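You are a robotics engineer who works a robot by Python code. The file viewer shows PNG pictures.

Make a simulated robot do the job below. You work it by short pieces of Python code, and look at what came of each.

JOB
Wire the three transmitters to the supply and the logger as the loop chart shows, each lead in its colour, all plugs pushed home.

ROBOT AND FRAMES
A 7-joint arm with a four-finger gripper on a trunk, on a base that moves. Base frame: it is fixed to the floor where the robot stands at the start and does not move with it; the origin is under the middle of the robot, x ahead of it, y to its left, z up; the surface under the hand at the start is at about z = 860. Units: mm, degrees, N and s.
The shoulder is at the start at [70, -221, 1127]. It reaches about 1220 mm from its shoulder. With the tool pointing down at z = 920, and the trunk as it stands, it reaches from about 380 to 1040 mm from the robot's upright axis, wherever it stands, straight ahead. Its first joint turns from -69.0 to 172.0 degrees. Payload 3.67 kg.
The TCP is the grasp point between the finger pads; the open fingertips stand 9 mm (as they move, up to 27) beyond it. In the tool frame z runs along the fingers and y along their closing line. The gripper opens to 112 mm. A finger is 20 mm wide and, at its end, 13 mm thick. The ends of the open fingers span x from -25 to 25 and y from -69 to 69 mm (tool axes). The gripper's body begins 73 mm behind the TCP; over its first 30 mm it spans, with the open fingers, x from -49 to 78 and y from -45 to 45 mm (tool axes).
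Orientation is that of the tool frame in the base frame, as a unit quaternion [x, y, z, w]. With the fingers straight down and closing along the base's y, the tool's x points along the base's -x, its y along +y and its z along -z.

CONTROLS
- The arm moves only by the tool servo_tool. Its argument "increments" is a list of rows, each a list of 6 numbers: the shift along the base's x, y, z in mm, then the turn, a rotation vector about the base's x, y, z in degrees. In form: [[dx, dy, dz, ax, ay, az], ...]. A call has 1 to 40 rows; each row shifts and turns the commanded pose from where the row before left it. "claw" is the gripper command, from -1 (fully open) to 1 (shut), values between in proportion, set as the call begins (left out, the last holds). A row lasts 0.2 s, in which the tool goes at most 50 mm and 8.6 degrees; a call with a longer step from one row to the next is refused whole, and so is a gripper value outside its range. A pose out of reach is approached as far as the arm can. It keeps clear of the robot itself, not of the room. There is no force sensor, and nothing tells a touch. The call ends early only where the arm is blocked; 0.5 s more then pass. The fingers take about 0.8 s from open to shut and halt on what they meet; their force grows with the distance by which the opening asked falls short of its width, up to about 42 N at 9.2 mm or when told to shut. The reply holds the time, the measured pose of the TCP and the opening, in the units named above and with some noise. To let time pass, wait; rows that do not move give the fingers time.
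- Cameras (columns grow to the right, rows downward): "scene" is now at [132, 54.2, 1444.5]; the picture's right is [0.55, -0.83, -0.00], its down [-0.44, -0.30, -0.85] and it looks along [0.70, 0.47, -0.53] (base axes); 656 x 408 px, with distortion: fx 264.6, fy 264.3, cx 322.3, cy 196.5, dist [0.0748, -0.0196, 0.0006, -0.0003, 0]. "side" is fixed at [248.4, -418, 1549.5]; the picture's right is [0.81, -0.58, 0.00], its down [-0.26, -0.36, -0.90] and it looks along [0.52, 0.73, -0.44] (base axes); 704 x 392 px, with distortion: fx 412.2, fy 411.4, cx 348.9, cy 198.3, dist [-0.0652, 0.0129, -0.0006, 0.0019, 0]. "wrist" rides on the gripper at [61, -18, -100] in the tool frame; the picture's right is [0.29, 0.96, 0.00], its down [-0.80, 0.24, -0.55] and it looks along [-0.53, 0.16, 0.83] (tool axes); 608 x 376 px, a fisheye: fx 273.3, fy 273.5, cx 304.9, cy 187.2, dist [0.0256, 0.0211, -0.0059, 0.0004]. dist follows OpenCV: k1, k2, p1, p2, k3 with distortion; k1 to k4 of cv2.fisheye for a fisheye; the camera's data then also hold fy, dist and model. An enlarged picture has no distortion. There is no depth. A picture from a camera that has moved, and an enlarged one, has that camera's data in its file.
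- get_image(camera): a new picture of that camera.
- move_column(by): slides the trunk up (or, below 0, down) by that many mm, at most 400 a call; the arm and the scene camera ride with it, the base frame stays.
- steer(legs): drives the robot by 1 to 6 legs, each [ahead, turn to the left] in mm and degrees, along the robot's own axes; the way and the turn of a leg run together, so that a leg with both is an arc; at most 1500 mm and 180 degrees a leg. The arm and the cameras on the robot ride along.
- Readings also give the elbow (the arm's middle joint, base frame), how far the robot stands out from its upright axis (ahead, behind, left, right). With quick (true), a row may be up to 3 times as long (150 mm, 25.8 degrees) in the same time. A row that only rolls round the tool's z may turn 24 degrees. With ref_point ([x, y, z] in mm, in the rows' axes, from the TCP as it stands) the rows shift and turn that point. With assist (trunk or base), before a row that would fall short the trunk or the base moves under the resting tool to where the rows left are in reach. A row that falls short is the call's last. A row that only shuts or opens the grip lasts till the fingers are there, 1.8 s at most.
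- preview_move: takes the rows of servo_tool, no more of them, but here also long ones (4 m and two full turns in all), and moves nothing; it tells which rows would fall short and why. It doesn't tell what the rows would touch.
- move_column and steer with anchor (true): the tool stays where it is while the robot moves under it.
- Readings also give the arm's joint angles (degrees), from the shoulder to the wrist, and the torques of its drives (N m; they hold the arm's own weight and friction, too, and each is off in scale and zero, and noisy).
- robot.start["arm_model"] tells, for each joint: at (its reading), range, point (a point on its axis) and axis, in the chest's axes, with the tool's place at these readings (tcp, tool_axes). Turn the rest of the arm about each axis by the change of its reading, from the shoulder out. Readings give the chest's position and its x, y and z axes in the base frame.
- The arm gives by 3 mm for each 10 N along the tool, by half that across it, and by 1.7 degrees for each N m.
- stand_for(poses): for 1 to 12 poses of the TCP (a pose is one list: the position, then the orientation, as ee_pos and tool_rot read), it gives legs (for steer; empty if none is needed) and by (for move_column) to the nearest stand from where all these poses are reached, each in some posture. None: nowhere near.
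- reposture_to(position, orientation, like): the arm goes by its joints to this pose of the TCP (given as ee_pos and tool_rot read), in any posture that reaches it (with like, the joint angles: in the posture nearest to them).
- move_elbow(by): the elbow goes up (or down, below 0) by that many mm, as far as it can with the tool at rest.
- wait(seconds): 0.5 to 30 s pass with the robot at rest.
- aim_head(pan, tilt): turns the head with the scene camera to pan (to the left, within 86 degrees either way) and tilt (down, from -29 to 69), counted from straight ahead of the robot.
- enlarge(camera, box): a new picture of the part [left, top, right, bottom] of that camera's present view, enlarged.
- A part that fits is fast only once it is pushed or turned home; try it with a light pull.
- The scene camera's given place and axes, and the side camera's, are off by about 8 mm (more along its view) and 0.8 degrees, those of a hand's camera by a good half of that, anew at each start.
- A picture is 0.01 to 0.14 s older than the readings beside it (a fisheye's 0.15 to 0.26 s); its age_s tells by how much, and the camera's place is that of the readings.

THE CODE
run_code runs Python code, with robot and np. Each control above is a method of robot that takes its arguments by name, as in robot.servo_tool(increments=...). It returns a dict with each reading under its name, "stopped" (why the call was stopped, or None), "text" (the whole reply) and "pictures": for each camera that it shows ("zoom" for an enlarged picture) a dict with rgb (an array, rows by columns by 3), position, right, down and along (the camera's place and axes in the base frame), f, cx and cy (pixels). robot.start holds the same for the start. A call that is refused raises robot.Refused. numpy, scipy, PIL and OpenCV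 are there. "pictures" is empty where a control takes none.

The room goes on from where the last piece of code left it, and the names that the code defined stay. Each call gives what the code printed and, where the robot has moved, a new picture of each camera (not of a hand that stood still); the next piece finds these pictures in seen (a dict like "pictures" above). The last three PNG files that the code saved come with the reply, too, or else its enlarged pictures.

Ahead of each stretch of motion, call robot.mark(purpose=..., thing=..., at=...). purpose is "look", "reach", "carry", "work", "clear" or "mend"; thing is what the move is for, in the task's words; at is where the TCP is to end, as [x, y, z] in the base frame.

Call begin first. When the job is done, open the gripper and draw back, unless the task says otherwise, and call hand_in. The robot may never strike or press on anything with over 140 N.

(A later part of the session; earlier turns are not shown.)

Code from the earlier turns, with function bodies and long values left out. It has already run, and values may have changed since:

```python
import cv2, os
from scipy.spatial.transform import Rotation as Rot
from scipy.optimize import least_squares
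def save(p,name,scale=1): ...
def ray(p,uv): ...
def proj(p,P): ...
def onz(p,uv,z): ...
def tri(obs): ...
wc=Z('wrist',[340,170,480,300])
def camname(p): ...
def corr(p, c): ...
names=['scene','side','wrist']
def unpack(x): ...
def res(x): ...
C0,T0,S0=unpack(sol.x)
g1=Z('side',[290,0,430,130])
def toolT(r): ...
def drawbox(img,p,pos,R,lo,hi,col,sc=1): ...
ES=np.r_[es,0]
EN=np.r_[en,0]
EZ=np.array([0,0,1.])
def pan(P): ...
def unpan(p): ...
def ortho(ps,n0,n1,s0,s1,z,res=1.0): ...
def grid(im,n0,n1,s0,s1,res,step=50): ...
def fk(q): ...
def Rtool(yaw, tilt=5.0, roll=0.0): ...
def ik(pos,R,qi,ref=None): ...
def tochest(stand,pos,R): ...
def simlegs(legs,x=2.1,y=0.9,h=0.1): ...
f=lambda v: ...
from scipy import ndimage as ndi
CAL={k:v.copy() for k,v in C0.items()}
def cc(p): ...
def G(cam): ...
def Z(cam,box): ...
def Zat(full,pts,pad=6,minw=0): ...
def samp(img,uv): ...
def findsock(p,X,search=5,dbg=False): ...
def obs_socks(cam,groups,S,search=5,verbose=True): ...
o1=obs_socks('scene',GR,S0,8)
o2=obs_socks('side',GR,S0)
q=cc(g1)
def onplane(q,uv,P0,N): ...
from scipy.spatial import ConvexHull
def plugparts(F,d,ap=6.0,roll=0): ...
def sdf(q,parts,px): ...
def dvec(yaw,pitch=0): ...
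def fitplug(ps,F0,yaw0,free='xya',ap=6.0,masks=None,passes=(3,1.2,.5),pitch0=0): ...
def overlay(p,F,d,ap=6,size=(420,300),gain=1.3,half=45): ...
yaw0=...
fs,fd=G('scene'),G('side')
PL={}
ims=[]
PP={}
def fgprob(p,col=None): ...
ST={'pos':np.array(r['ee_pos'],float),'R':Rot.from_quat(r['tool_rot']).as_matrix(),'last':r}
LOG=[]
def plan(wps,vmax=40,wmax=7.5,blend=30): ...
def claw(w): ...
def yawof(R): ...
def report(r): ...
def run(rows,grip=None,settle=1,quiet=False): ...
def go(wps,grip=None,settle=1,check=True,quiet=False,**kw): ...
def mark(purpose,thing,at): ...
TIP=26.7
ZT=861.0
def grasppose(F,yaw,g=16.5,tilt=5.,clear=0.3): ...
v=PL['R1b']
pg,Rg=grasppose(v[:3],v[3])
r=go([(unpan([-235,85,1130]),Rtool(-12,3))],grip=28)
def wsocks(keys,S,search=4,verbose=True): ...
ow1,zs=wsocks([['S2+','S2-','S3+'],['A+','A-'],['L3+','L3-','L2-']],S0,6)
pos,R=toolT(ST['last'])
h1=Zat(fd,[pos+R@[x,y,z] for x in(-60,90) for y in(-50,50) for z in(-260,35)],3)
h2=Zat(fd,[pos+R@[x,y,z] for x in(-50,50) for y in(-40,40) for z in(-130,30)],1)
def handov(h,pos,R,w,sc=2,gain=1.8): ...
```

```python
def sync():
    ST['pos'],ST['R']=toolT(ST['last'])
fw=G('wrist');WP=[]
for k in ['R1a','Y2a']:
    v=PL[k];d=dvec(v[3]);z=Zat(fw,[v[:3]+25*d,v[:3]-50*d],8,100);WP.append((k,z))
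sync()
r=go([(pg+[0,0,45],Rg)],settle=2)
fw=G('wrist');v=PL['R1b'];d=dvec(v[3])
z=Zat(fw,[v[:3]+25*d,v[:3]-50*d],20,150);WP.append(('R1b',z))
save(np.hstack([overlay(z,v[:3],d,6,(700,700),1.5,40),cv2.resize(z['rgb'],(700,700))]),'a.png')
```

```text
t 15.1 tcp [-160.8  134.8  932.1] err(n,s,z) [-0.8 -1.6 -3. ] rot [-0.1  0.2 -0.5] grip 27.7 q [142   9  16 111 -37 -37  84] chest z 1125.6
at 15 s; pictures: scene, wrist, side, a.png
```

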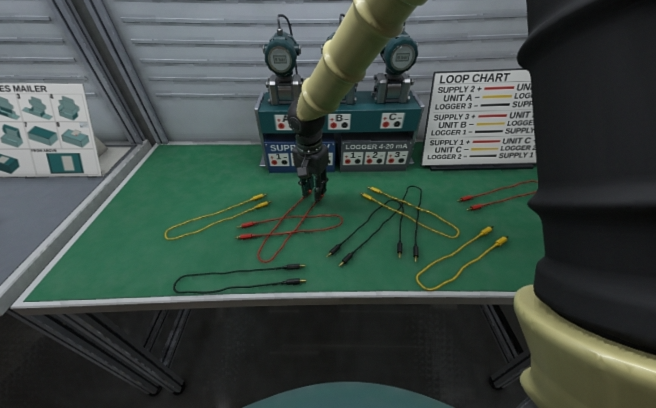

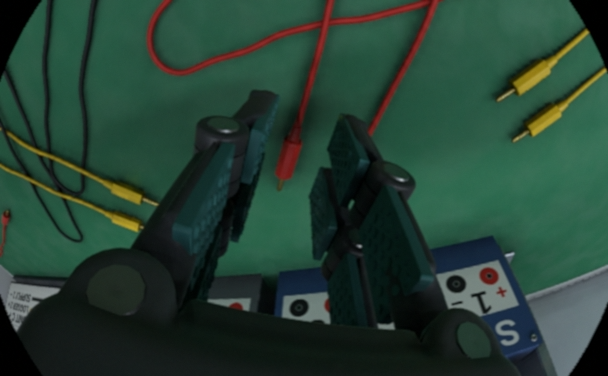

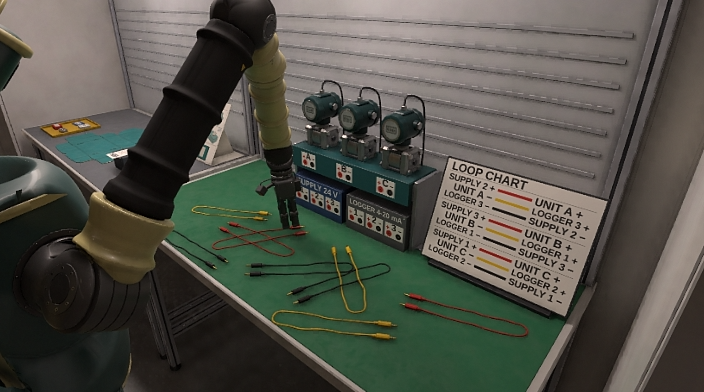

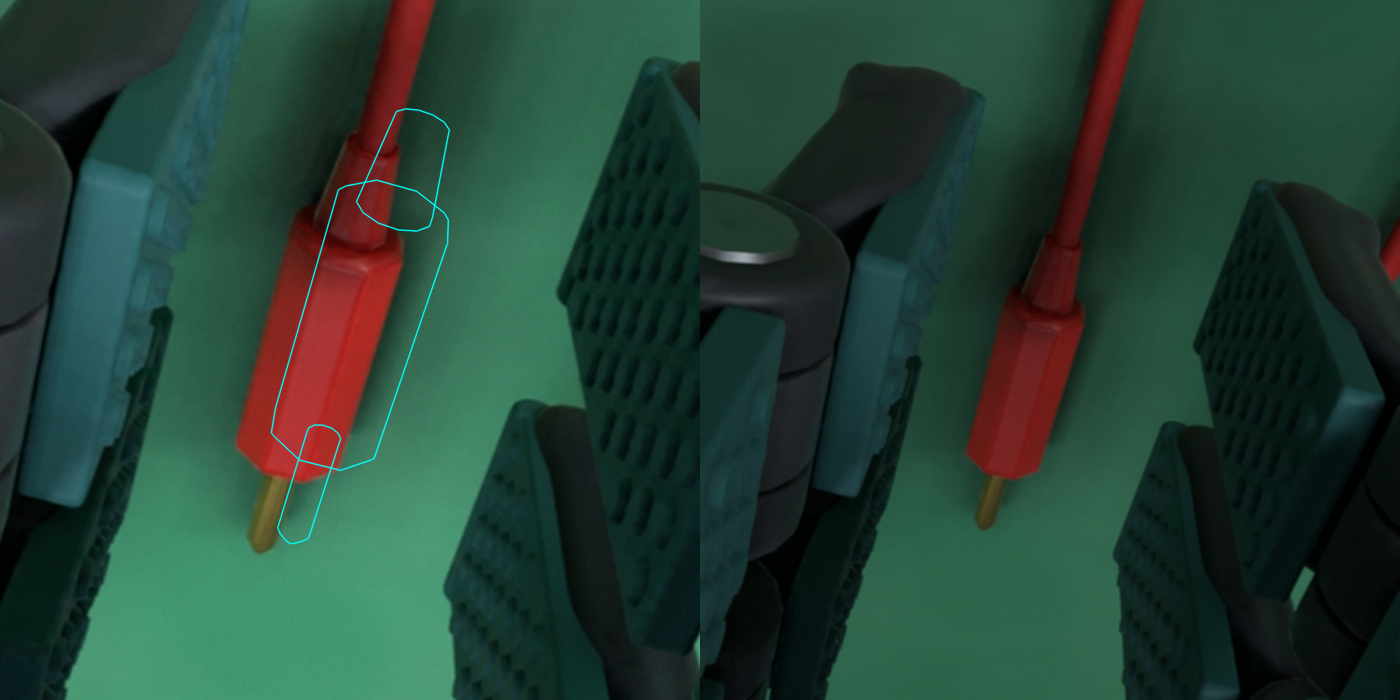

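```python
ow2,zs=wsocks([['S1+'],['S1-'],['S3-']],S0,6)
for k in ['Y2a']:
    v=PL[k];d=dvec(v[3]);z=Zat(fw,[v[:3]+25*d,v[:3]-50*d],8,100);WP.append((k,z))
zz=Z('wrist',[255,120,335,200])
zf=Z('wrist',[230,80,380,270])
save(np.hstack([z['rgb'] for z in zs]),'a.png');save(np.clip(zz['rgb']*1.6,0,255).astype(np.uint8),'b.png',1.5);save(np.clip(zf['rgb']*2.0,0,255).astype(np.uint8),'c.png',2)
print(zf['rgb'].shape,zf['f'],zz['f'])
```

```text
wrist S1+ [0.  3.5 0.4] 9.41 73 0.02 914
wrist S1- [-0.   3.5 -0.1] 9.44 73 0.02 1061
wrist S3- [ 0.   1.5 -1.2] 9.42 73 0.03 1488
(608, 608, 3) 821.0 2021.4
at 15 s; pictures: a.png, b.png, c.png
```

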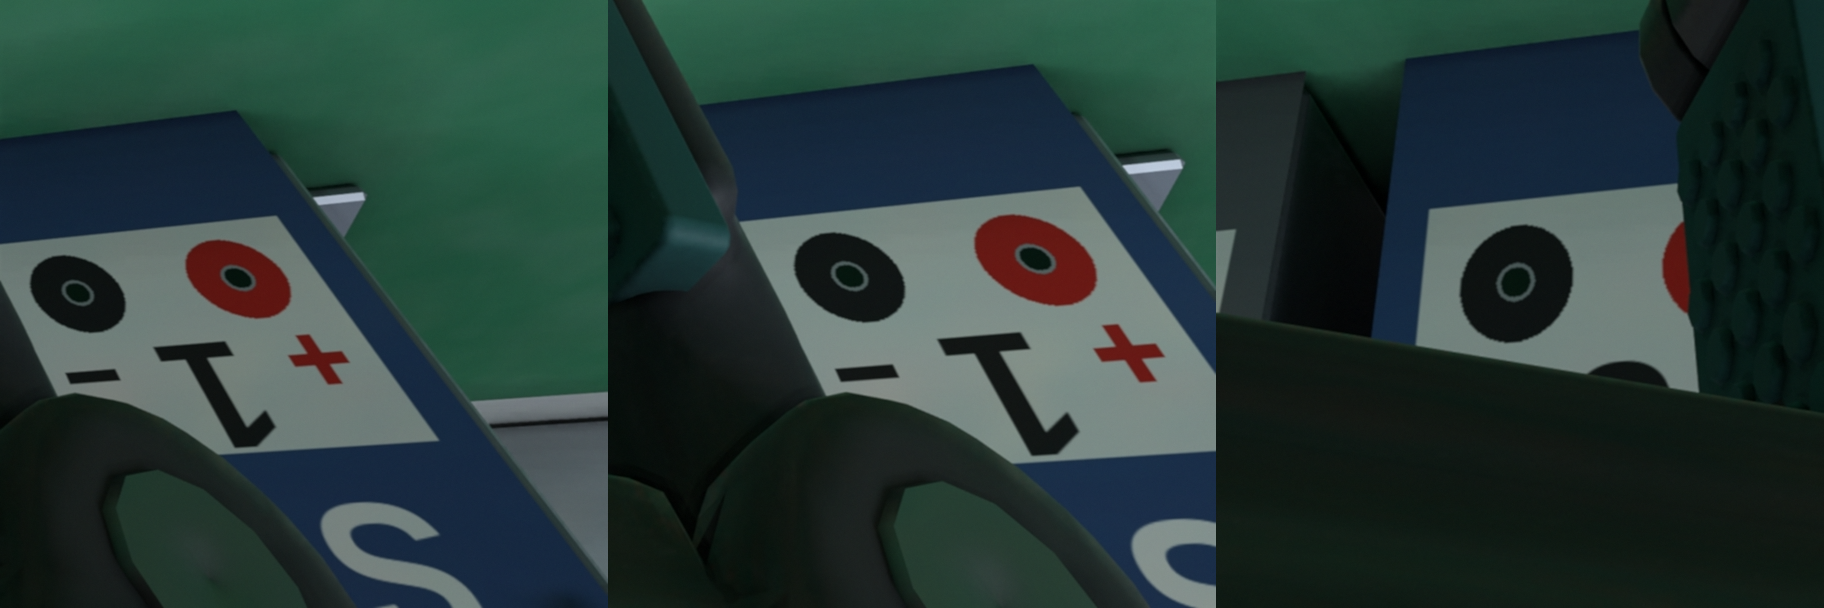

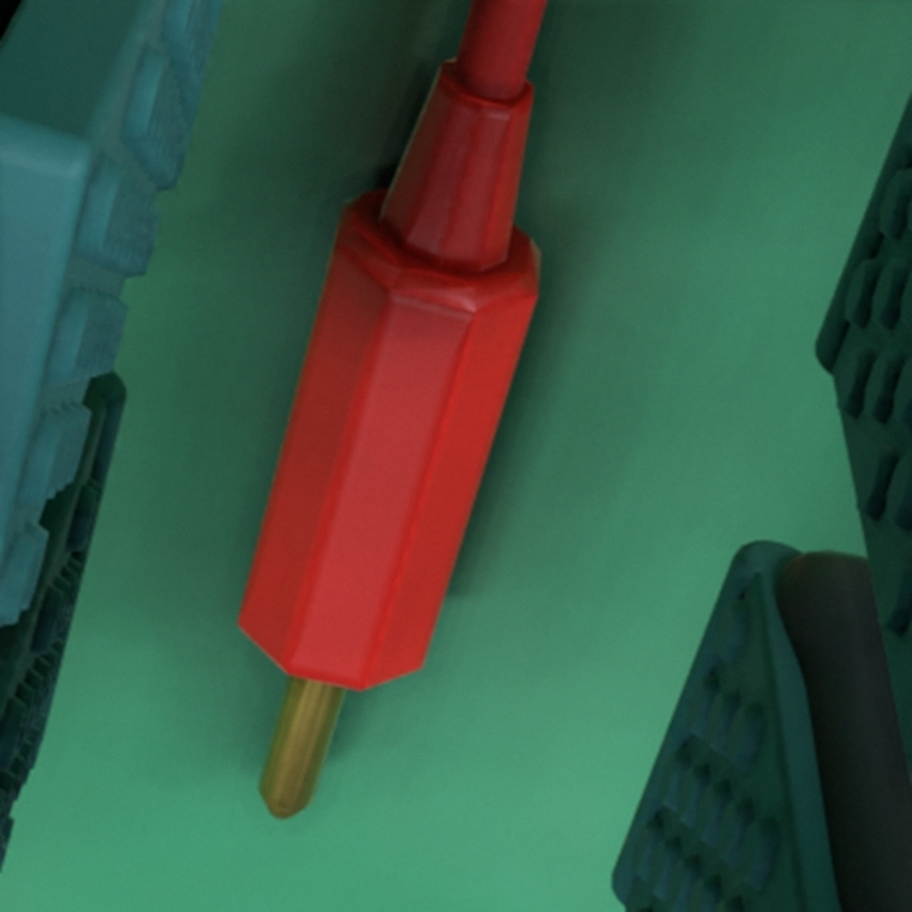

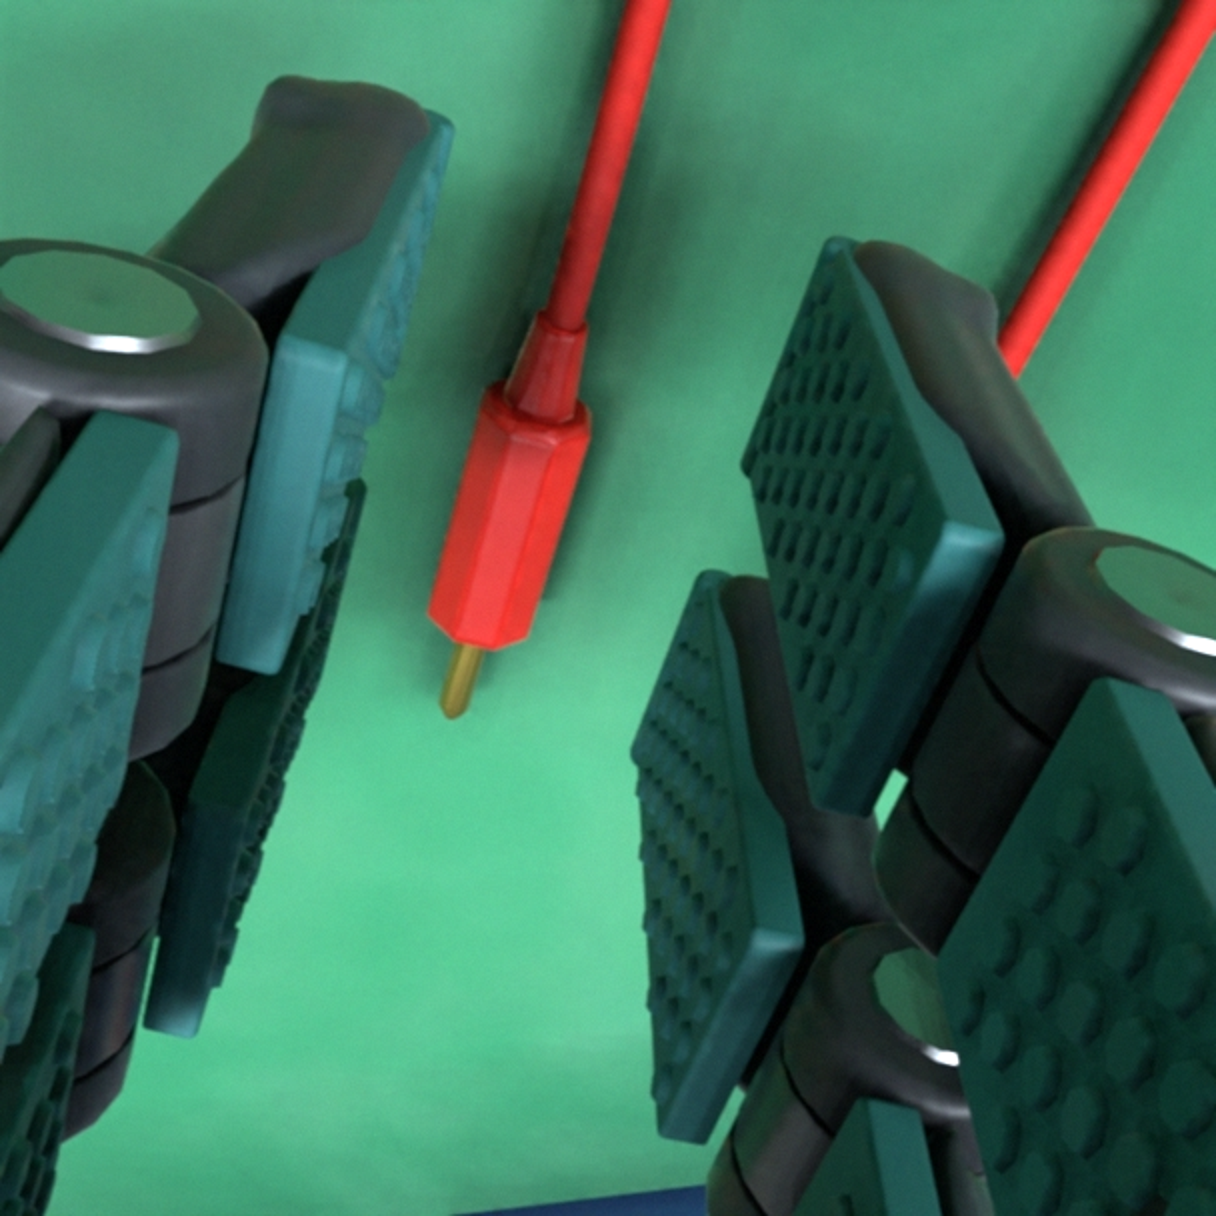

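```python
zf['cam']='wrist';wc['cam']='wrist'
def strip(z): return {a:b for a,b in z.items() if a!='rgb'}
# pad corners: (side, finger, edge, top?) -> pixel
FO=[]
for key,uv in [((1,1,1,0),(827,237)),((1,1,-1,0),(740,469)),((1,1,1,1),(950,525)),((1,1,-1,1),(815,807)),((1,-1,1,0),(703,570)),((1,-1,-1,0),(630,756)),((1,-1,1,1),(757,932)),((1,-1,-1,1),(659,1134)),
               ((-1,1,1,0),(456,120)),((-1,1,1,1),(346,352)),((-1,1,-1,1),(280,673)),((-1,-1,1,0),(367,482)),((-1,-1,-1,1),(197,1037))]:
    FO.append((key,strip(zf),(np.array(uv)+.5)/2-.5,toolT(ST['last']),27.7,1.0))
for key,uv in [((1,1,-1,0),(261,120)),((1,-1,1,0),(222,174)),((1,-1,-1,0),(159,272))]:
    FO.append((key,strip(wc),np.array(uv),toolT(robot.start),112.1,2.0))
def tipz(w): return 9+np.sqrt(56.7**2-(w/2+13.7-28)**2)-np.sqrt(56.7**2-41.75**2)
# plug point observations
PO=[]
def plugobs(k,z,v0,passes=(3,1.2,.5)):
    v=fitplug([z],v0[:3],v0[3],'xya',passes=passes);M=v[:3]-15*dvec(v[3])
    return v,(k,strip(z),proj(cc(z),M))
ims=[]
for k in PL:
    for z in PP[k]:
        v0=PL[k].copy();v0[2]=867;v,o=plugobs(k,z,v0,(1.2,.5));PO.append(o);print(k,z['cam'],pan(v[:3]),round(v[3],1))
for k,z in WP[:3]:
    v0=PL[k].copy();v0[2]=867;v,o=plugobs(k,z,v0);PO.append(o);print(k,z['cam'],pan(v[:3]),round(v[3],1));ims.append(overlay(z,v[:3],dvec(v[3])))
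save(np.hstack(ims),'a.png')
SS={'S1+':0,'S1-':34,'S2+':74,'S2-':108,'S3+':148,'S3-':182,'L1+':250,'L1-':284,'L2+':324,'L2-':358,'L3+':398,'L3-':432,'A+':39,'A-':73,'B+':199,'B-':233,'C+':359,'C-':393}
SOBS=o1+o2+ow1+ow2
def panelpts(x):
    n0,s0,a,zl,zu,nu,su=x;a=np.radians(a)
    return {k:unpan([n0+(s-216)*np.sin(a)+(nu if k[0] in 'ABC' else 0),s0+216+(s-216)*np.cos(a)+(su if k[0] in 'ABC' else 0),zu if k[0] in 'ABC' else zl]) for k,s in SS.items()}
def pkey(z): return tuple(np.round(z['position'],1))
def bundle(verbose=True,ps=0.4,rs=1.0):
    pk=sorted({k for k,_,_ in PO});wk=sorted({pkey(o[1]) for o in SOBS+PO if o[1]['cam']=='wrist'})
    sc6=np.array([1,1,1,.001,.001,.001])
    def unp(x):
        C={n:x[6*i:6*i+6]*sc6 for i,n in enumerate(names)};i=18
        pn=x[i:i+7];i+=7;zt=x[i];i+=1;pad=x[i:i+4];i+=4
        Pp={k:np.r_[x[i+2*j:i+2*j+2],zt+6] for j,k in enumerate(pk)};i+=2*len(pk)
        W={k:x[i+6*j:i+6*j+6] for j,k in enumerate(wk)}
        return C,pn,zt,pad,Pp,W
    def fun(x,split=False):
        C,pn,zt,pad,Pp,W=unp(x);S=panelpts(pn);r=[];r2=[];r3=[];r4=[];cache={}
        def cam(z):
            key=(pkey(z),z['cx'],z['cy'],z['f'])
            if key not in cache: cache[key]=corr(z,C[z['cam']]+(W[pkey(z)]*sc6 if z['cam']=='wrist' else 0))
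            return cache[key]
        for k,z,uv,n in SOBS:
            q=cam(z);mm=((S[k]-q['position'])@q['along'])/q['f'];r+=list((proj(q,S[k])-uv)*mm/(0.15 if n>55 else .35))
        for k,z,uv in PO:
            q=cam(z);mm=((Pp[k]-q['position'])@q['along'])/q['f'];r2+=list((proj(q,Pp[k])-uv)*mm/0.4)
        for (sy,fi,e,top),z,uv,(p,R),w,sg in FO:
            q=corr(z,C['wrist']);P=p+R@[15*fi+e*pad[0],sy*(w/2+pad[1]),tipz(w)+pad[2]-top*pad[3]]
            mm=((P-q['position'])@q['along'])/q['f'];r3+=list((proj(q,P)-uv)*mm/(0.25*sg))
        for n in names: r4+=list(C[n]/((.55 if n=='wrist' else 1)*np.array([5,5,8,.009,.009,.009])))
        for k in wk: r4+=list(W[k]/[ps,ps,ps,rs,rs,rs])
        r4+=[pn[5]/.5,pn[6]/.5,(pad[0]-9.7)/1,(pad[1]-.3)/.7,(pad[2]+.3)/.6]
        if split: return [np.sqrt(np.mean(np.square(a))) for a in(r,r2,r3,r4)]
        return np.array(r+r2+r3+r4)
    x0=np.r_[np.concatenate([CAL[n]/sc6 for n in names]),0,0,0,908,1041,0,0,861,9.7,.3,-.3,43,np.concatenate([[np.mean([onz(cc(z),uv,867) for kk,z,uv in PO if kk==k],0)[:2]][0] for k in pk]),np.zeros(6*len(wk))]
    s=least_squares(fun,x0,loss='soft_l1',x_scale=1.0)
    C,pn,zt,pad,Pp,W=unp(s.x);sd=np.sqrt(np.diag(np.linalg.inv(s.jac.T@s.jac)))
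    if verbose:
        print('rms',np.round(fun(s.x,True),2))
        for i,n in enumerate(names): print(n,C[n]/sc6,sd[6*i:6*i+6])
        print('panel',list(np.round(pn,2)),sd[18:25]);print('table',round(zt,2),round(sd[25],2),'pad',pad)
        for k in wk: print(k,W[k])
    return C,pn,zt,pad,Pp
C1,pn,zt,pad,Pp=bundle()
```

```text
R1a scene [-104.5  119.9  867. ] -35.5
R1a side [-106.7  118.6  867. ] -35.0
R1b scene [-119.8  159.1  867. ] -30.3
R1b side [-122.1  157.9  867. ] -30.7
Y2a scene [-125.3  290.8  867. ] 50.1
Y2a side [-127.2  289.4  867. ] 48.6
K2a scene [-342.8  180.   867. ] 135.5
K2a side [-344.8  176.8  867. ] 135.1
K1b scene [-420.8  102.7  867. ] -86.5
K1b side [-422.4   99.9  867. ] -86.4
Y3b scene [-304.3  631.   867. ] -58.3
Y3b side [-305.9  629.5  867. ] -58.6
R1a wrist [-107.5  124.3  867. ] -35.3
Y2a wrist [-128.9  295.4  867. ] 50.0
R1b wrist [-121.2  163.1  867. ] -29.6
rms [0.4 0.6 2.2 1.1]
scene [-0.8  4.6 -0.2 -1.5  7.4 17.8] [2.1 1.7 1.5 1.9 2.5 2.1]
side [  1.5  -0.6   2.2  -3.4  -9.7 -12.9] [3.5 1.9 1.4 1.3 2.8 1.8]
wrist [  6.1  -1.9   6.2 -11.   -0.1  -5.5] [0.3 0.6 0.9 2.8 2.2 2.5]
panel [np.float64(5.52), np.float64(-4.62), np.float64(0.23), np.float64(904.78), np.float64(1038.84), np.float64(-0.07), np.float64(0.0)] [1.  0.7 0.2 1.4 1.4 0.3 0.1]
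table 860.42 1.36 pad [ 9.9  1.5 -0.4 44.4]
(np.float64(585.7), np.float64(610.0), np.float64(1227.0)) [-0.1  0.1  1.  -0.4 -0.5 -0.6]
(np.float64(664.3), np.float64(600.2), np.float64(1026.8)) [-0.  -0.  -1.4 -0.2  0.1  0.3]
at 15 s; pictures: a.png
```

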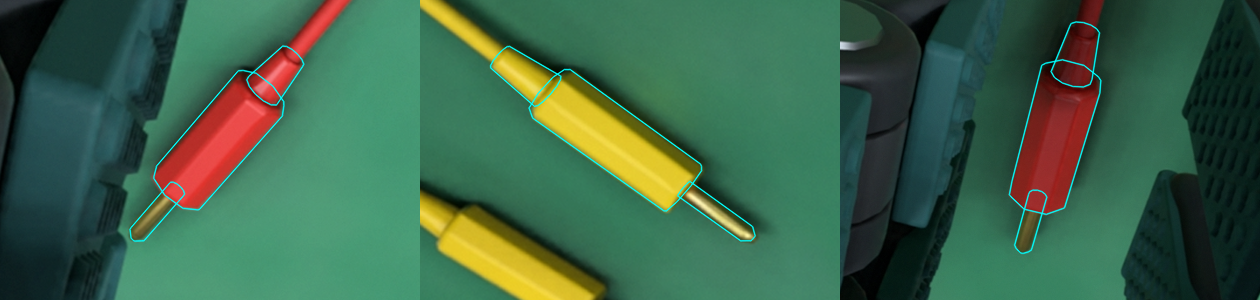

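```python
for (sy,fi,e,top),z,uv,(p,R),w,sg in FO:
    q=corr(z,C1['wrist']);P=p+R@[15*fi+e*pad[0],sy*(w/2+pad[1]),tipz(w)+pad[2]-top*pad[3]]
    Q=(onplane(q,uv,P,R[:,2])-p)@R;Q0=(onplane(z,uv,P,R[:,2])-p)@R
    print((sy,fi,e,top),w,Q,(P-p)@R,'nominal',Q0)
FOb=FO;FO=[]
_=bundle();FO=FOb
p,R=toolT(ST['last']);print((zf['position']-p)@R,(robot.start['pictures']['wrist']['position']-toolT(robot.start)[0])@toolT(robot.start)[1])
print(LOG[-1][2]['text'])
```

```text
(1, 1, 1, 0) 27.7 [24.9 14.6 26.9] [24.9 15.4 26.9] nominal [24.6  9.3 26.9]
(1, 1, -1, 0) 27.7 [ 4.8 14.9 26.9] [ 5.1 15.4 26.9] nominal [ 3.7  9.5 26.9]
(1, 1, 1, 1) 27.7 [ 25.   16.2 -17.5] [ 24.9  15.4 -17.5] nominal [ 23.3  11.9 -17.5]
(1, 1, -1, 1) 27.7 [  5.3  16.3 -17.5] [  5.1  15.4 -17.5] nominal [  2.3  11.7 -17.5]
(1, -1, 1, 0) 27.7 [-5.  15.1 26.9] [-5.1 15.4 26.9] nominal [-6.5  9.6 26.9]
(1, -1, -1, 0) 27.7 [-25.5  15.1  26.9] [-24.9  15.4  26.9] nominal [-27.8   9.5  26.9]
(1, -1, 1, 1) 27.7 [ -5.   16.4 -17.5] [ -5.1  15.4 -17.5] nominal [ -8.7  11.8 -17.5]
(1, -1, -1, 1) 27.7 [-24.6  16.4 -17.5] [-24.9  15.4 -17.5] nominal [-29.4  11.6 -17.5]
(-1, 1, 1, 0) 27.7 [ 25.  -14.   26.9] [ 24.9 -15.4  26.9] nominal [ 24.9 -20.7  26.9]
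(-1, 1, 1, 1) 27.7 [ 25.1 -16.2 -17.5] [ 24.9 -15.4 -17.5] nominal [ 23.6 -23.  -17.5]
(-1, 1, -1, 1) 27.7 [  5.4 -15.7 -17.5] [  5.1 -15.4 -17.5] nominal [  2.5 -22.6 -17.5]
(-1, -1, 1, 0) 27.7 [ -5.3 -13.9  26.9] [ -5.1 -15.4  26.9] nominal [ -6.7 -20.7  26.9]
(-1, -1, -1, 1) 27.7 [-24.6 -15.5 -17.5] [-24.9 -15.4 -17.5] nominal [-29.3 -22.5 -17.5]
(1, 1, -1, 0) 112.1 [ 4.8 57.7  8.6] [ 5.1 57.6  8.6] nominal [ 2.9 54.8  8.6]
(1, -1, 1, 0) 112.1 [-5.  57.2  8.6] [-5.1 57.6  8.6] nominal [-7.4 54.2  8.6]
(1, -1, -1, 0) 112.1 [-24.7  57.4   8.6] [-24.9  57.6   8.6] nominal [-28.   54.1   8.6]
Traceback (most recent call last):
  File "code20", line 7, in <module>
    _=bundle();FO=FOb
  File "code19", line 59, in bundle
    C,pn,zt,pad,Pp,W=unp(s.x);sd=np.sqrt(np.diag(np.linalg.inv(s.jac.T@s.jac)))
                                                 ~~~~~~~~~~~~~^^^^^^^^^^^^^^^
numpy.linalg.LinAlgError: Singular matrix
at 15 s; pictures: none, as the robot has not moved
```

```python
def bundle(verbose=True,ps=0.4,rs=1.0):
    pk=sorted({k for k,_,_ in PO});wk=sorted({pkey(o[1]) for o in SOBS+PO if o[1]['cam']=='wrist'})
    sc6=np.array([1,1,1,.001,.001,.001])
    def unp(x):
        C={n:x[6*i:6*i+6]*sc6 for i,n in enumerate(names)};i=18
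        pn=x[i:i+7];i+=7;zt=x[i];i+=1;pad=x[i:i+5];i+=5
        Pp={k:np.r_[x[i+2*j:i+2*j+2],zt+6] for j,k in enumerate(pk)};i+=2*len(pk)
        W={k:x[i+6*j:i+6*j+6] for j,k in enumerate(wk)}
        return C,pn,zt,pad,Pp,W
    def fun(x,split=False):
        C,pn,zt,pad,Pp,W=unp(x);S=panelpts(pn);r=[];r2=[];r3=[];r4=[];cache={}
        def cam(z):
            key=(pkey(z),z['cx'],z['cy'],z['f'])
            if key not in cache: cache[key]=corr(z,C[z['cam']]+(W[pkey(z)]*sc6 if z['cam']=='wrist' else 0))
            return cache[key]
        for k,z,uv,n in SOBS:
            q=cam(z);mm=((S[k]-q['position'])@q['along'])/q['f'];r+=list((proj(q,S[k])-uv)*mm/(0.15 if n>55 else .35))
        for k,z,uv in PO:
            q=cam(z);mm=((Pp[k]-q['position'])@q['along'])/q['f'];r2+=list((proj(q,Pp[k])-uv)*mm/0.4)
        for (sy,fi,e,top),z,uv,(p,R),w,sg in FO:
            q=corr(z,C['wrist']);P=p+R@[15*fi+e*pad[0],sy*(w/2+pad[1]+top*pad[4]),tipz(w)+pad[2]-top*pad[3]]
            mm=((P-q['position'])@q['along'])/q['f'];r3+=list((proj(q,P)-uv)*mm/(0.25*sg))
        for n in names: r4+=list(C[n]/((.55 if n=='wrist' else 1)*np.array([5,5,8,.009,.009,.009])))
        for k in wk: r4+=list(W[k]/[ps,ps,ps,rs,rs,rs])
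        r4+=[pn[5]/.5,pn[6]/.5,(pad[0]-9.7)/1,(pad[1]-.3)/.7,(pad[2]+.3)/.6,(pad[3]-44)/5,pad[4]/3]
        if split: return [np.sqrt(np.mean(np.square(a))) for a in(r,r2,r3,r4)]
        return np.array(r+r2+r3+r4)
    x0=np.r_[np.concatenate([CAL[n]/sc6 for n in names]),0,0,0,908,1041,0,0,861,9.7,.3,-.3,43,1,np.concatenate([np.mean([onz(cc(z),uv,867) for kk,z,uv in PO if kk==k],0)[:2] for k in pk]),np.zeros(6*len(wk))]
    s=least_squares(fun,x0,loss='soft_l1',x_scale=1.0)
    C,pn,zt,pad,Pp,W=unp(s.x);sd=np.sqrt(np.diag(np.linalg.pinv(s.jac.T@s.jac)))
    if verbose:
        print('rms',np.round(fun(s.x,True),2))
        for i,n in enumerate(names): print(n,C[n]/sc6,sd[6*i:6*i+6])
        print('panel',[round(float(a),2) for a in pn],sd[18:25]);print('table',round(zt,2),round(sd[25],2),'pad',pad)
        for k in wk: print(pan(k),W[k])
    return C,pn,zt,pad,Pp
FO=FOb
C1,pn,zt,pad,Pp=bundle()
p,R=toolT(ST['last']);print((zf['position']-p)@R,(robot.start['pictures']['wrist']['position']-toolT(robot.start)[0])@toolT(robot.start)[1])
print(LOG[-1][2]['text'])
FO=[];_=bundle();FO=FOb
```

```text
rms [0.4 0.5 0.5 1.1]
scene [-1.6  5.3  0.3 -1.   9.3 19.4] [1.8 1.7 1.6 1.9 2.2 1.7]
side [ -0.7   0.6   1.8  -3.1  -7.5 -12. ] [2.9 1.9 1.4 1.3 2.4 1.7]
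wrist [  6.   -2.3   6.8 -12.1  -2.5  -3.4] [0.2 0.5 0.8 2.6 1.9 2. ]
panel [5.45, -3.6, 0.09, 904.29, 1038.32, -0.1, -0.0] [1.  0.6 0.1 1.4 1.4 0.3 0.1]
table 859.81 1.41 pad [10.   0.5 -0.5 43.5  1.7]
[-302.8   88.6 1227. ] [-0.   0.   1.1 -0.1 -0.1 -0.6]
[-228.7  116.6 1026.8] [-0.1  0.  -1.4 -0.2  0.2  0.5]
[  59.3  -19.6 -100.1] [  59.2  -18.8 -100.3]
time_s: 15.1
ee_pos: [734.6, 598.5, 932.1]
tool_rot: [0.15, 0.988, -0.008, 0.042]
grip_width: 27.7
joint angles: [142.5, 9.2, 16.5, 111.0, -36.7, -37.0, 84.0]
joint torques: [51.89, 0.71, 3.67, -11.68, 0.01, -0.15, -0.03]
elbow: [546.1, 335.2, 1513.8]
joints allow a turn about the tool's z of: [130.0, -280.0]
trunk travel left (down, up): [-575.0, 265.0]
robot x, y, heading: [42.5, 391.5, 29.2]
stands out: [763.0, 280.0, 300.0, 370.0]
chest position: [41.9, 393.0, 1125.6]
chest axes: [[0.8741, 0.4858, -0.0004], [-0.4858, 0.8741, 0.0004], [0.0005, -0.0002, 1.0]]
head pan, tilt: [-14.9, 42.0]
numpy/_core/fromnumeric.py:3860: RuntimeWarning: Mean of empty slice.
  return _methods._mean(a, axis=axis, dtype=dtype,
numpy/_core/_methods.py:144: RuntimeWarning: invalid value encountered in scalar divide
  ret = ret.dtype.type(ret / rcount)
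rms [0.4 0.5 nan 0.9]
scene [ 2.6  2.  -2.2 -1.4 11.3 21.1] [2.6 2.6 3.  2.  3.1 2.6]
side [  1.2  -1.3  -3.6  -3.4  -5.3 -10.7] [3.6 3.1 2.6 1.4 3.4 2.1]
wrist [  0.5   1.2   3.9 -10.1  -4.3  -1.4] [2.2 2.3 3.3 3.3 2.9 3.1]
panel [5.5, 2.66, -0.05, 908.11, 1042.14, -0.05, -0.02] [1.9 2.8 0.2 3.4 3.4 0.3 0.1]
table 863.7 3.3 pad [ 9.7  0.3 -0.3 44.  -0. ]
[-302.8   88.6 1227. ] [ 0.1 -0.3  1.   0.4 -0.2 -0.5]
[-228.7  116.6 1026.8] [-0.   0.3 -0.7 -0.7  0.   0.4]
at 15 s; pictures: none, as the robot has not moved
```

```python
CAL=C1;SK=panelpts(pn);ZT=861.0;TIP=26.2
z=WP[2][1]
v=fitplug([z],np.r_[PL['R1b'][:2],ZT+6],-30,'xya');print(pan(v[:3]),v[3])
v2=fitplug([z],v[:3],v[3],'xyza',passes=(.5,.3));print('z free',pan(v2[:3]),v2[3])
pg,Rg=grasppose(v[:3],v[3],clear=0);print(pan(pg))
sync()
r=go([(pg+[0,0,3.5],Rg)],settle=2,vmax=20)
fw=G('wrist');p,R=toolT(r);print((fw['position']-p)@R)
d=dvec(v[3]);z=Zat(fw,[v[:3]+25*d,v[:3]-50*d],20,150)
v3=fitplug([z],v[:3],v[3],'xya');print(pan(v3[:3]),v3[3])
v4=fitplug([z],v3[:3],v3[3],'xyza',passes=(.5,.3));print('z free',pan(v4[:3]),v4[3])
print('plug in tool',(v3[:3]-p)@R,r['joint torques'])
h=Zat(fd,[p+R@[x,y,zz] for x in(-60,40) for y in(-30,30) for zz in(-10,30)],1,100)
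h2=Zat(fs,[p+R@[x,y,zz] for x in(-60,40) for y in(-30,30) for zz in(-10,30)],1,100)
save(overlay(z,v3[:3],dvec(v3[3]),6,(800,800),1.5,40),'a.png');save(handov(h,p,R,27.7),'b.png');save(handov(h2,p,R,27.7),'c.png')
```

```text
[-120.4  157.6  867. ] -29.395034257934746
z free [-117.6  158.8  862.9] -29.44939143702467
[-158.4  136.2  889.3]
t 16.4 tcp [-158.4  138.1  894.9] err(n,s,z) [0.1 1.9 2.1] rot [ 0.1 -0.1  0. ] grip 27.7 q [139   8  15 111 -39 -33  84] chest z 1125.5 
[  60.8  -17.9 -100. ]
[-122.8  155.7  867. ] -29.033495519886262
z free [-126.5  154.3  871.9] -28.722267633877074
plug in tool [-37.1   2.   31.3] [53.51, 1.51, 3.44, -11.37, 0.06, -0.17, -0.09]
at 16 s; pictures: scene, wrist, side, a.png, b.png, c.png
```

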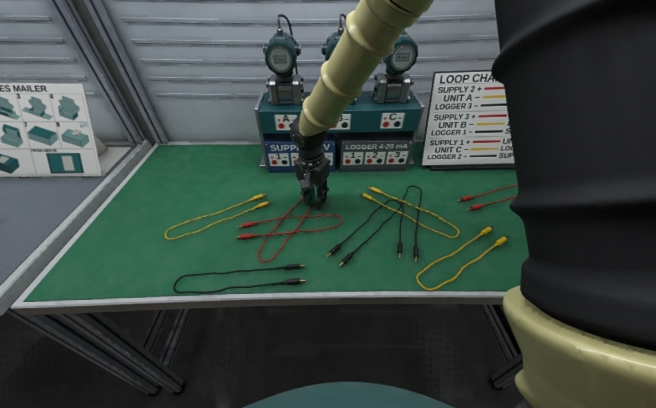

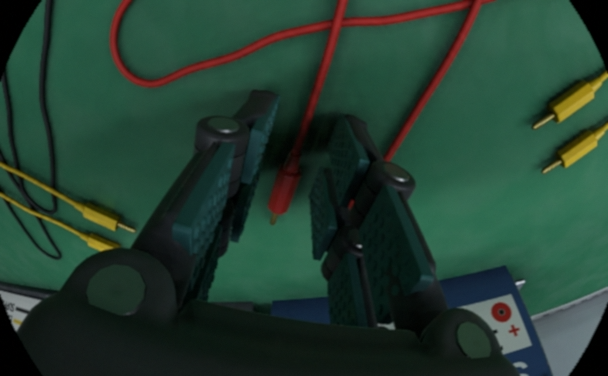

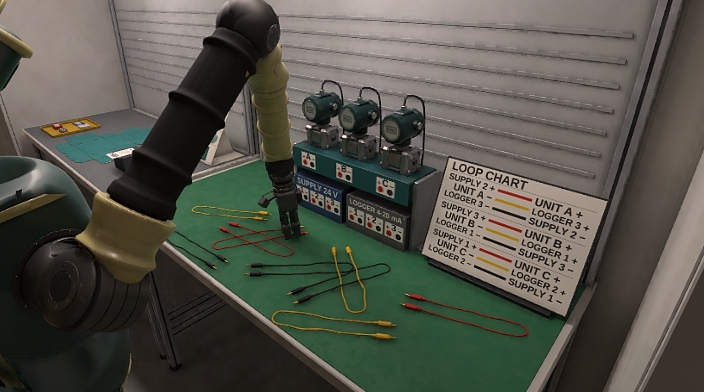

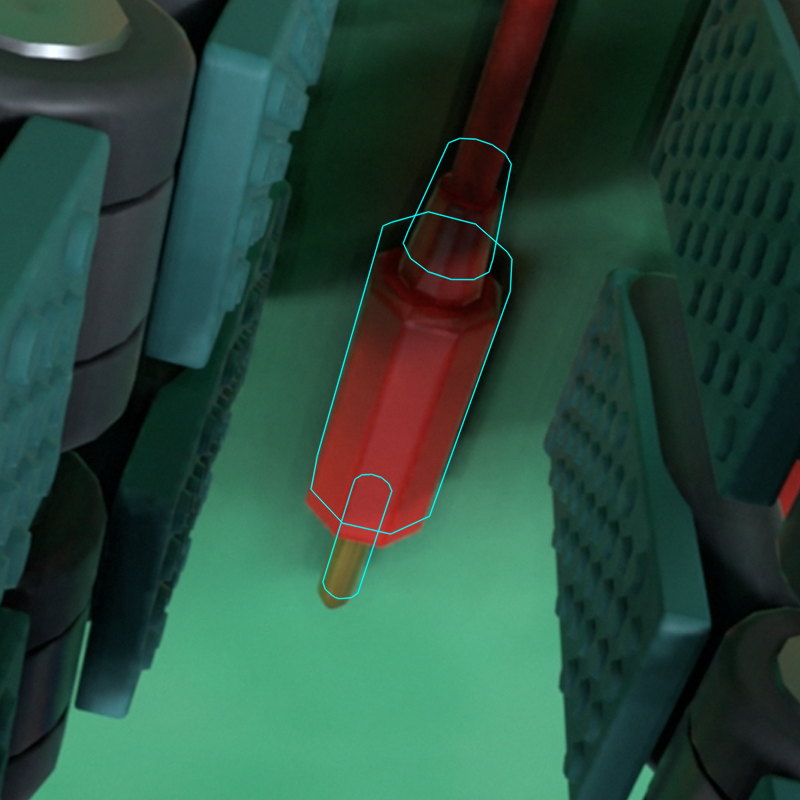

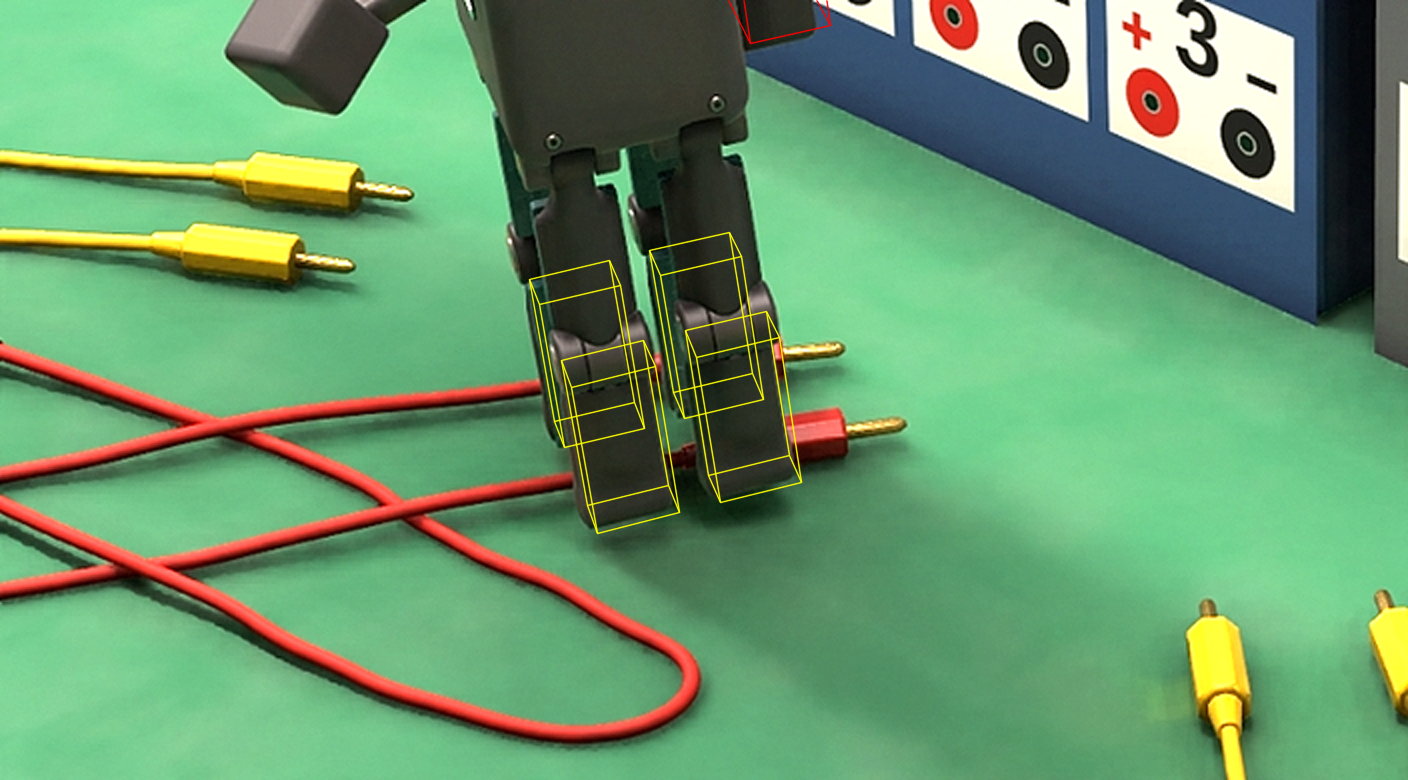

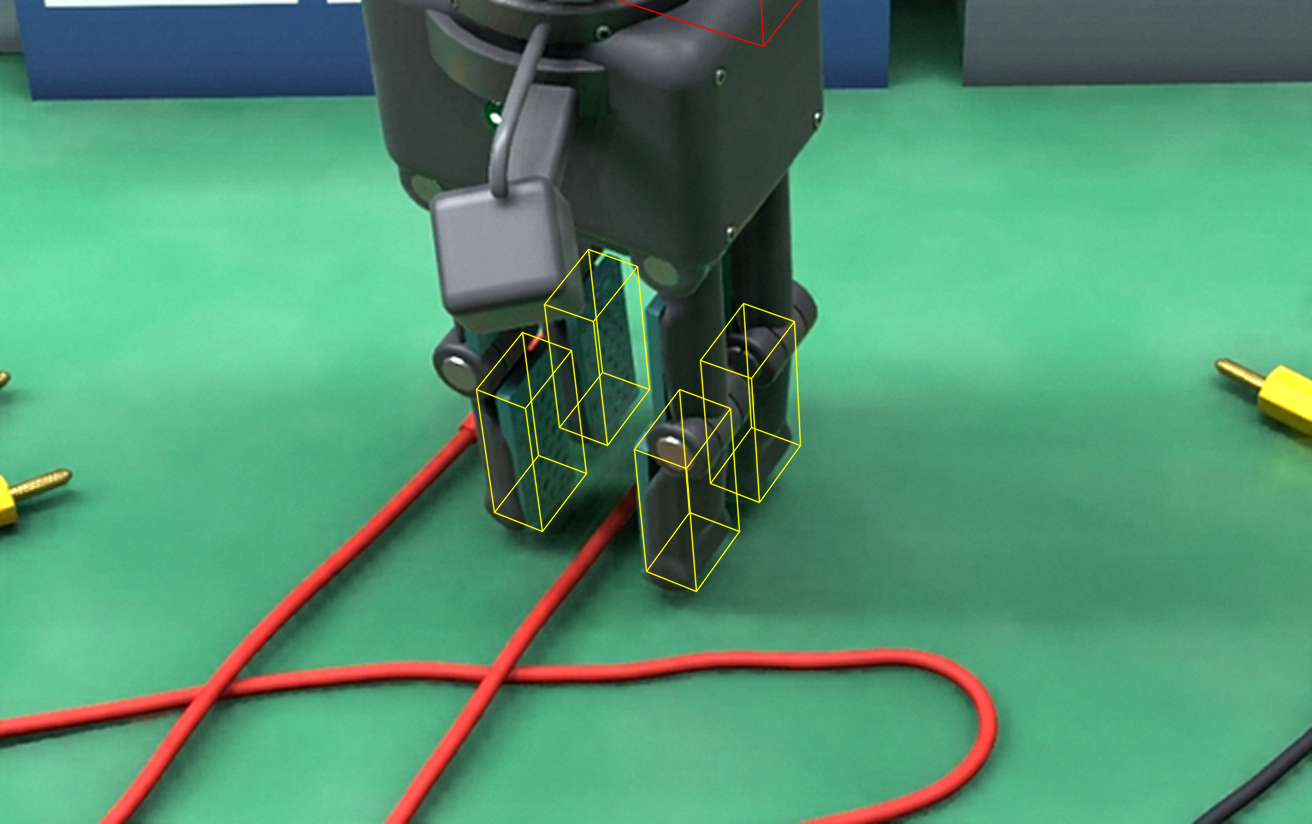

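```python
def camR(z): return np.stack([z['right'],z['down'],z['along']],1)
states=[(robot.start,robot.start['pictures']['wrist']),(LOG[0][2],ow1[0][1]),(LOG[1][2],zf),(LOG[2][2],fw)]
p0,R0=toolT(robot.start);X0=R0.T@camR(states[0][1])
for r_,z_ in states:
    p,R=toolT(r_);pc=np.array(r_['chest position']);Rc=np.array(r_['chest axes']).T
    pf,Rf,_,_=fk(np.radians(r_['joint angles']));pf=pc+Rc@pf;Rf=Rc@Rf
    Rcam=camR(z_)@X0.T
    print('cam in tool',(z_['position']-p)@R,'cam rot vs tool (mrad)',1000*Rot.from_matrix(R.T@Rcam).as_rotvec(),'| fk-ee',(pf-p)@R,1000*Rot.from_matrix(R.T@Rf).as_rotvec(),'| cam in fk',(z_['position']-pf)@Rf)
print(seen['wrist']['position'],fw['position'],seen['scene']['position'],fs['position'])
r=robot.preview_move(increments=[[0,0,-1,0,0,0]]);print(G('wrist')['position'])
```

```text
cam in tool [  59.2  -18.8 -100.3] cam rot vs tool (mrad) [-0.  0. -0.] | fk-ee [-0.2 -0.   0.4] [-0.4  0.1  0.3] | cam in fk [  59.4  -18.7 -100.7]
cam in tool [  61.5  -18.  -100.2] cam rot vs tool (mrad) [1.5 1.1 2.3] | fk-ee [0.9 1.7 0.6] [-0.2  0.6  1. ] | cam in fk [  60.6  -19.7 -100.7]
cam in tool [  59.3  -19.6 -100.1] cam rot vs tool (mrad) [-1.8 -0.1 -1.1] | fk-ee [ 0.9 -0.4  0.6] [-1.   1.8 -1.5] | cam in fk [  58.6  -18.9 -100.6]
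cam in tool [  60.8  -17.9 -100. ] cam rot vs tool (mrad) [-1.2 -1.7  0.9] | fk-ee [1.1 0.6 1.5] [ 0.3 -2.  -0.7] | cam in fk [  59.5  -18.5 -101.6]
[666.  597.3 989.1] [666.  597.3 989.1] [ 174.3  438.9 1427.8] [ 174.   439.1 1428.2]
[666.  597.3 989.1]
at 16 s; pictures: scene, wrist, side
```

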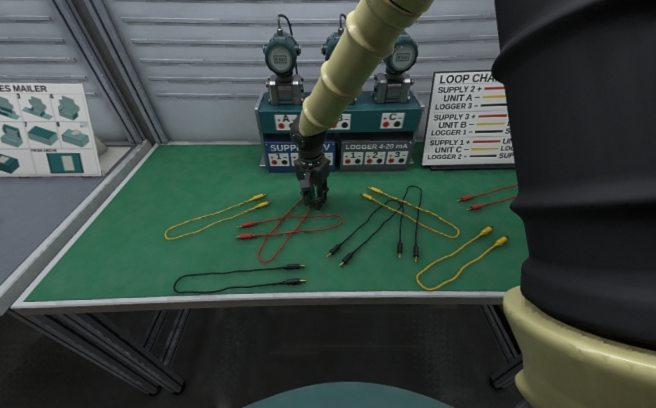

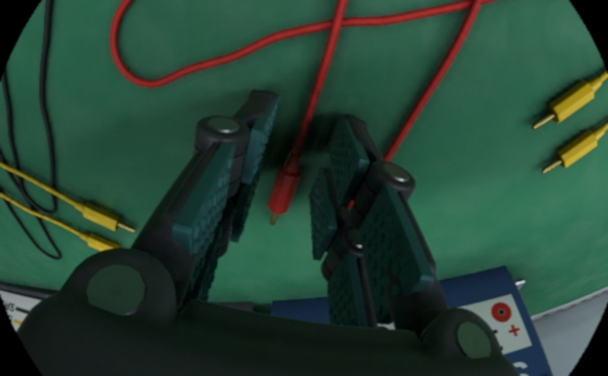

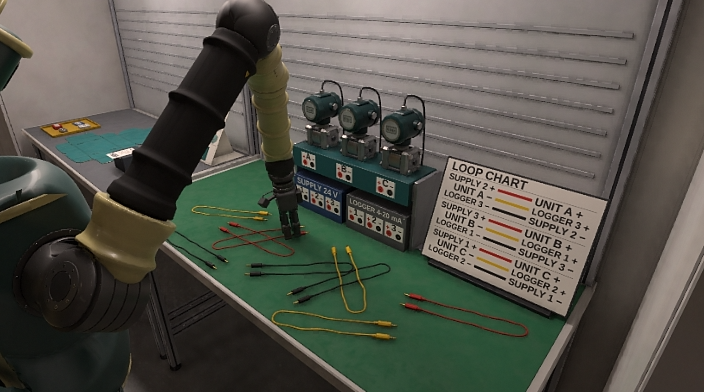

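```python
PD=dict(ap=6.0,L=30.,pin=16.,cone=10.)
def plugparts(F,d,ap=6.0,roll=0):
    d=d/np.linalg.norm(d);l=np.cross(EZ,d);l/=np.linalg.norm(l);u=np.cross(d,l)
    def ring(t,r,n=8,ph=np.pi/8):
        a=np.arange(n)*2*np.pi/n+ph+roll;return F+t*d+r*(np.cos(a)[:,None]*l+np.sin(a)[:,None]*u)
    rc=ap/np.cos(np.pi/8);L=PD['L']
    return [np.vstack([ring(0,rc),ring(-L+1,rc),ring(-L,rc-1)]),np.vstack([ring(-L,4.0,12),ring(-L-PD['cone'],2.7,12)]),
            np.vstack([ring(0,2,16),ring(PD['pin']-1.8,2,16),ring(PD['pin'],.7,16)])]
def feats(p):
    a=cv2.GaussianBlur(p['rgb'].astype(np.float32),(0,0),0.8)
    warm=a[...,0]-a[...,2]
    return {'R':a[...,0]-a[...,1],'Y':warm,'K':a[...,0]-a[...,1],'pin':warm}
def edgefit(ps,v0,col,free='xya',ranges=(4,2,1,.6),masks=None,parts_used=(0,1,2),ret=False,prior=None):
    v=np.array(v0,float).copy()
    if len(v)==6: v=np.r_[v,0]
    idx=[i for i,c in enumerate('xyzaprw') if c in free];qs_=[p.get('q') or cc(p) for p in ps];ft=[feats(p) for p in ps]
    mk=lambda w:plugparts(w[:3],dvec(w[3],w[4]),w[5],np.radians(w[6]))
    for rg in ranges:
        parts=mk(v);data=[]
        for j,(q,f) in enumerate(zip(qs_,ft)):
            k=q['f']/((v[:3]-q['position'])@q['along']);rows=[]
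            for pi in parts_used:
                uv=proj(q,parts[pi]);hv=ConvexHull(uv).vertices;c=uv.mean(0)
                for a,b in zip(hv,np.roll(hv,-1)):
                    e=uv[b]-uv[a];L=np.linalg.norm(e)
                    if L<1e-6: continue
                    nr=np.array([e[1],-e[0]])/L
                    if nr@(uv[a]-c)<0: nr=-nr
                    m=max(1,int(round(L/k/0.6)))
                    for t in (np.arange(m)+.5)/m: rows.append((pi,a,b,t,*(uv[a]+t*e),*nr,L/k/m/.6))
            A=np.array(rows);pt=A[:,4:6];nr=A[:,6:8];ok=np.ones(len(A),bool)
            for pi in range(3):
                ok&=(A[:,0]==pi)|(sdf(q,[parts[pi]],pt)>0.4*k)
            cab=np.vstack([v[:3]-t*dvec(v[3],v[4])+2.3*np.array(o) for t in(39,50) for o in np.vstack([np.eye(3),-np.eye(3)])])
            ok&=sdf(q,[cab],pt)>0.3*k
            if masks is not None and masks[j] is not None:
                ok&=~(samp(masks[j].astype(np.float32),pt)>0)
            A=A[ok];pt=pt[ok];nr=nr[ok]
            ts=np.arange(-rg*k-3,rg*k+3.01,.5);UV=pt[:,None,:]+ts[None,:,None]*nr[:,None,:]
            pr=np.where((A[:,0]==2)[:,None],samp(f['pin'],UV),samp(f[col],UV))
            gr=np.nan_to_num(pr[:,:-8]-pr[:,8:]);tt=ts[4:-4]
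            i=np.clip(np.argmax(gr*(1-.3*(tt/tt[-1])**2),1),1,len(tt)-2);ar=np.arange(len(i));g0=gr[ar,i]
            den=gr[ar,i-1]-2*g0+gr[ar,i+1];off=np.clip(np.where(den<-1e-6,.5*(gr[ar,i-1]-gr[ar,i+1])/np.minimum(den,-1e-6),0),-1,1)
            te=tt[i]+off*.5;good=g0>6
            w=np.sqrt(A[:,8])*np.clip(g0/20,0,1)*np.where(A[:,0]==1,.5,1)
            data.append((q,A[good],(pt+te[:,None]*nr)[good],nr[good],w[good],k))
        def fun(x):
            w=v.copy();w[idx]=x;parts=mk(w);out=[]
            for q,A,tg,nr,wt,k in data:
                uv=[proj(q,P) for P in parts];off=np.cumsum([0]+[len(u) for u in uv])[A[:,0].astype(int)];U=np.vstack(uv)
                m=U[off+A[:,1].astype(int)]*(1-A[:,3:4])+U[off+A[:,2].astype(int)]*A[:,3:4]
                out.append(((m-tg)*nr).sum(1)/k*wt*min(1,k/4))
            if prior is not None: out.append((w-prior[0])[idx]/prior[1][idx]*.3)
            return np.concatenate(out)
        s=least_squares(fun,v[idx],loss='cauchy',f_scale=max(.15,rg/4),diff_step=None,x_scale=1.);v[idx]=s.x
    if ret: return v,float(np.median(abs(s.fun))),len(s.fun),data
    return v
zh=WP[2][1];zl=z
for nm,zz in(('hover',zh),('low',zl)):
    for fr in('xya','xyza','xyar','xyzar'):
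        w,e,n,_=edgefit([zz],np.r_[v[:3],v[3],0,6],'R',fr,ret=True);print(nm,fr,pan(w[:3]),w[3:].round(2),round(e,2),n)
for k in PP:
    w,e,n,_=edgefit(PP[k],np.r_[PL[k][:2],866,PL[k][3],0,6],k[0],'xyzar',ret=True);print(k,pan(w[:3]),[round(a,2) for a in w[3:6]],round(e,2),n)
w=edgefit([zl],np.r_[v[:3],v[3],0,6],'R','xyza');w2=edgefit([zh],np.r_[v[:3],v[3],0,6],'R','xyza')
save(np.hstack([overlay(zl,w[:3],dvec(w[3]),6,(800,800),1.5,25),overlay(zh,w2[:3],dvec(w2[3]),6,(800,800),1.5,25)]),'a.png')
```

```text
hover xya [-120.8  157.4  867. ] [-29.1   0.    6.    0. ] 0.19 180
hover xyza [-116.7  159.3  861.3] [-29.6   0.    6.    0. ] 0.04 179
hover xyar [-120.6  157.6  867. ] [-29.7   0.    5.8   0. ] 0.05 180
hover xyzar [-116.3  159.5  860.8] [-29.6   0.    6.    0. ] 0.03 180
low xya [-121.5  156.8  867. ] [-29.5   0.    6.    0. ] 0.15 162
low xyza [-116.4  158.8  861.8] [-29.7   0.    6.    0. ] 0.04 163
low xyar [-121.1  156.9  867. ] [-29.8   0.    5.7   0. ] 0.06 166
low xyzar [-117.6  158.3  863.1] [-29.7   0.    5.9   0. ] 0.04 164
R1a [-103.6  118.7  865.5] [np.float64(-35.41), np.float64(0.0), np.float64(5.52)] 0.1 385
R1b [-119.   157.8  866. ] [np.float64(-31.09), np.float64(0.0), np.float64(5.14)] 0.1 360
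Y2a [-124.3  288.7  865.7] [np.float64(49.27), np.float64(0.0), np.float64(5.87)] 0.1 318
K2a [-343.4  178.3  865.1] [np.float64(132.86), np.float64(0.0), np.float64(7.06)] 0.13 389
K1b [-420.7  102.5  865.6] [np.float64(-82.88), np.float64(0.0), np.float64(7.28)] 0.19 359
Y3b [-301.8  627.8  865.2] [np.float64(-58.53), np.float64(0.0), np.float64(5.88)] 0.07 372
at 16 s; pictures: a.png
```

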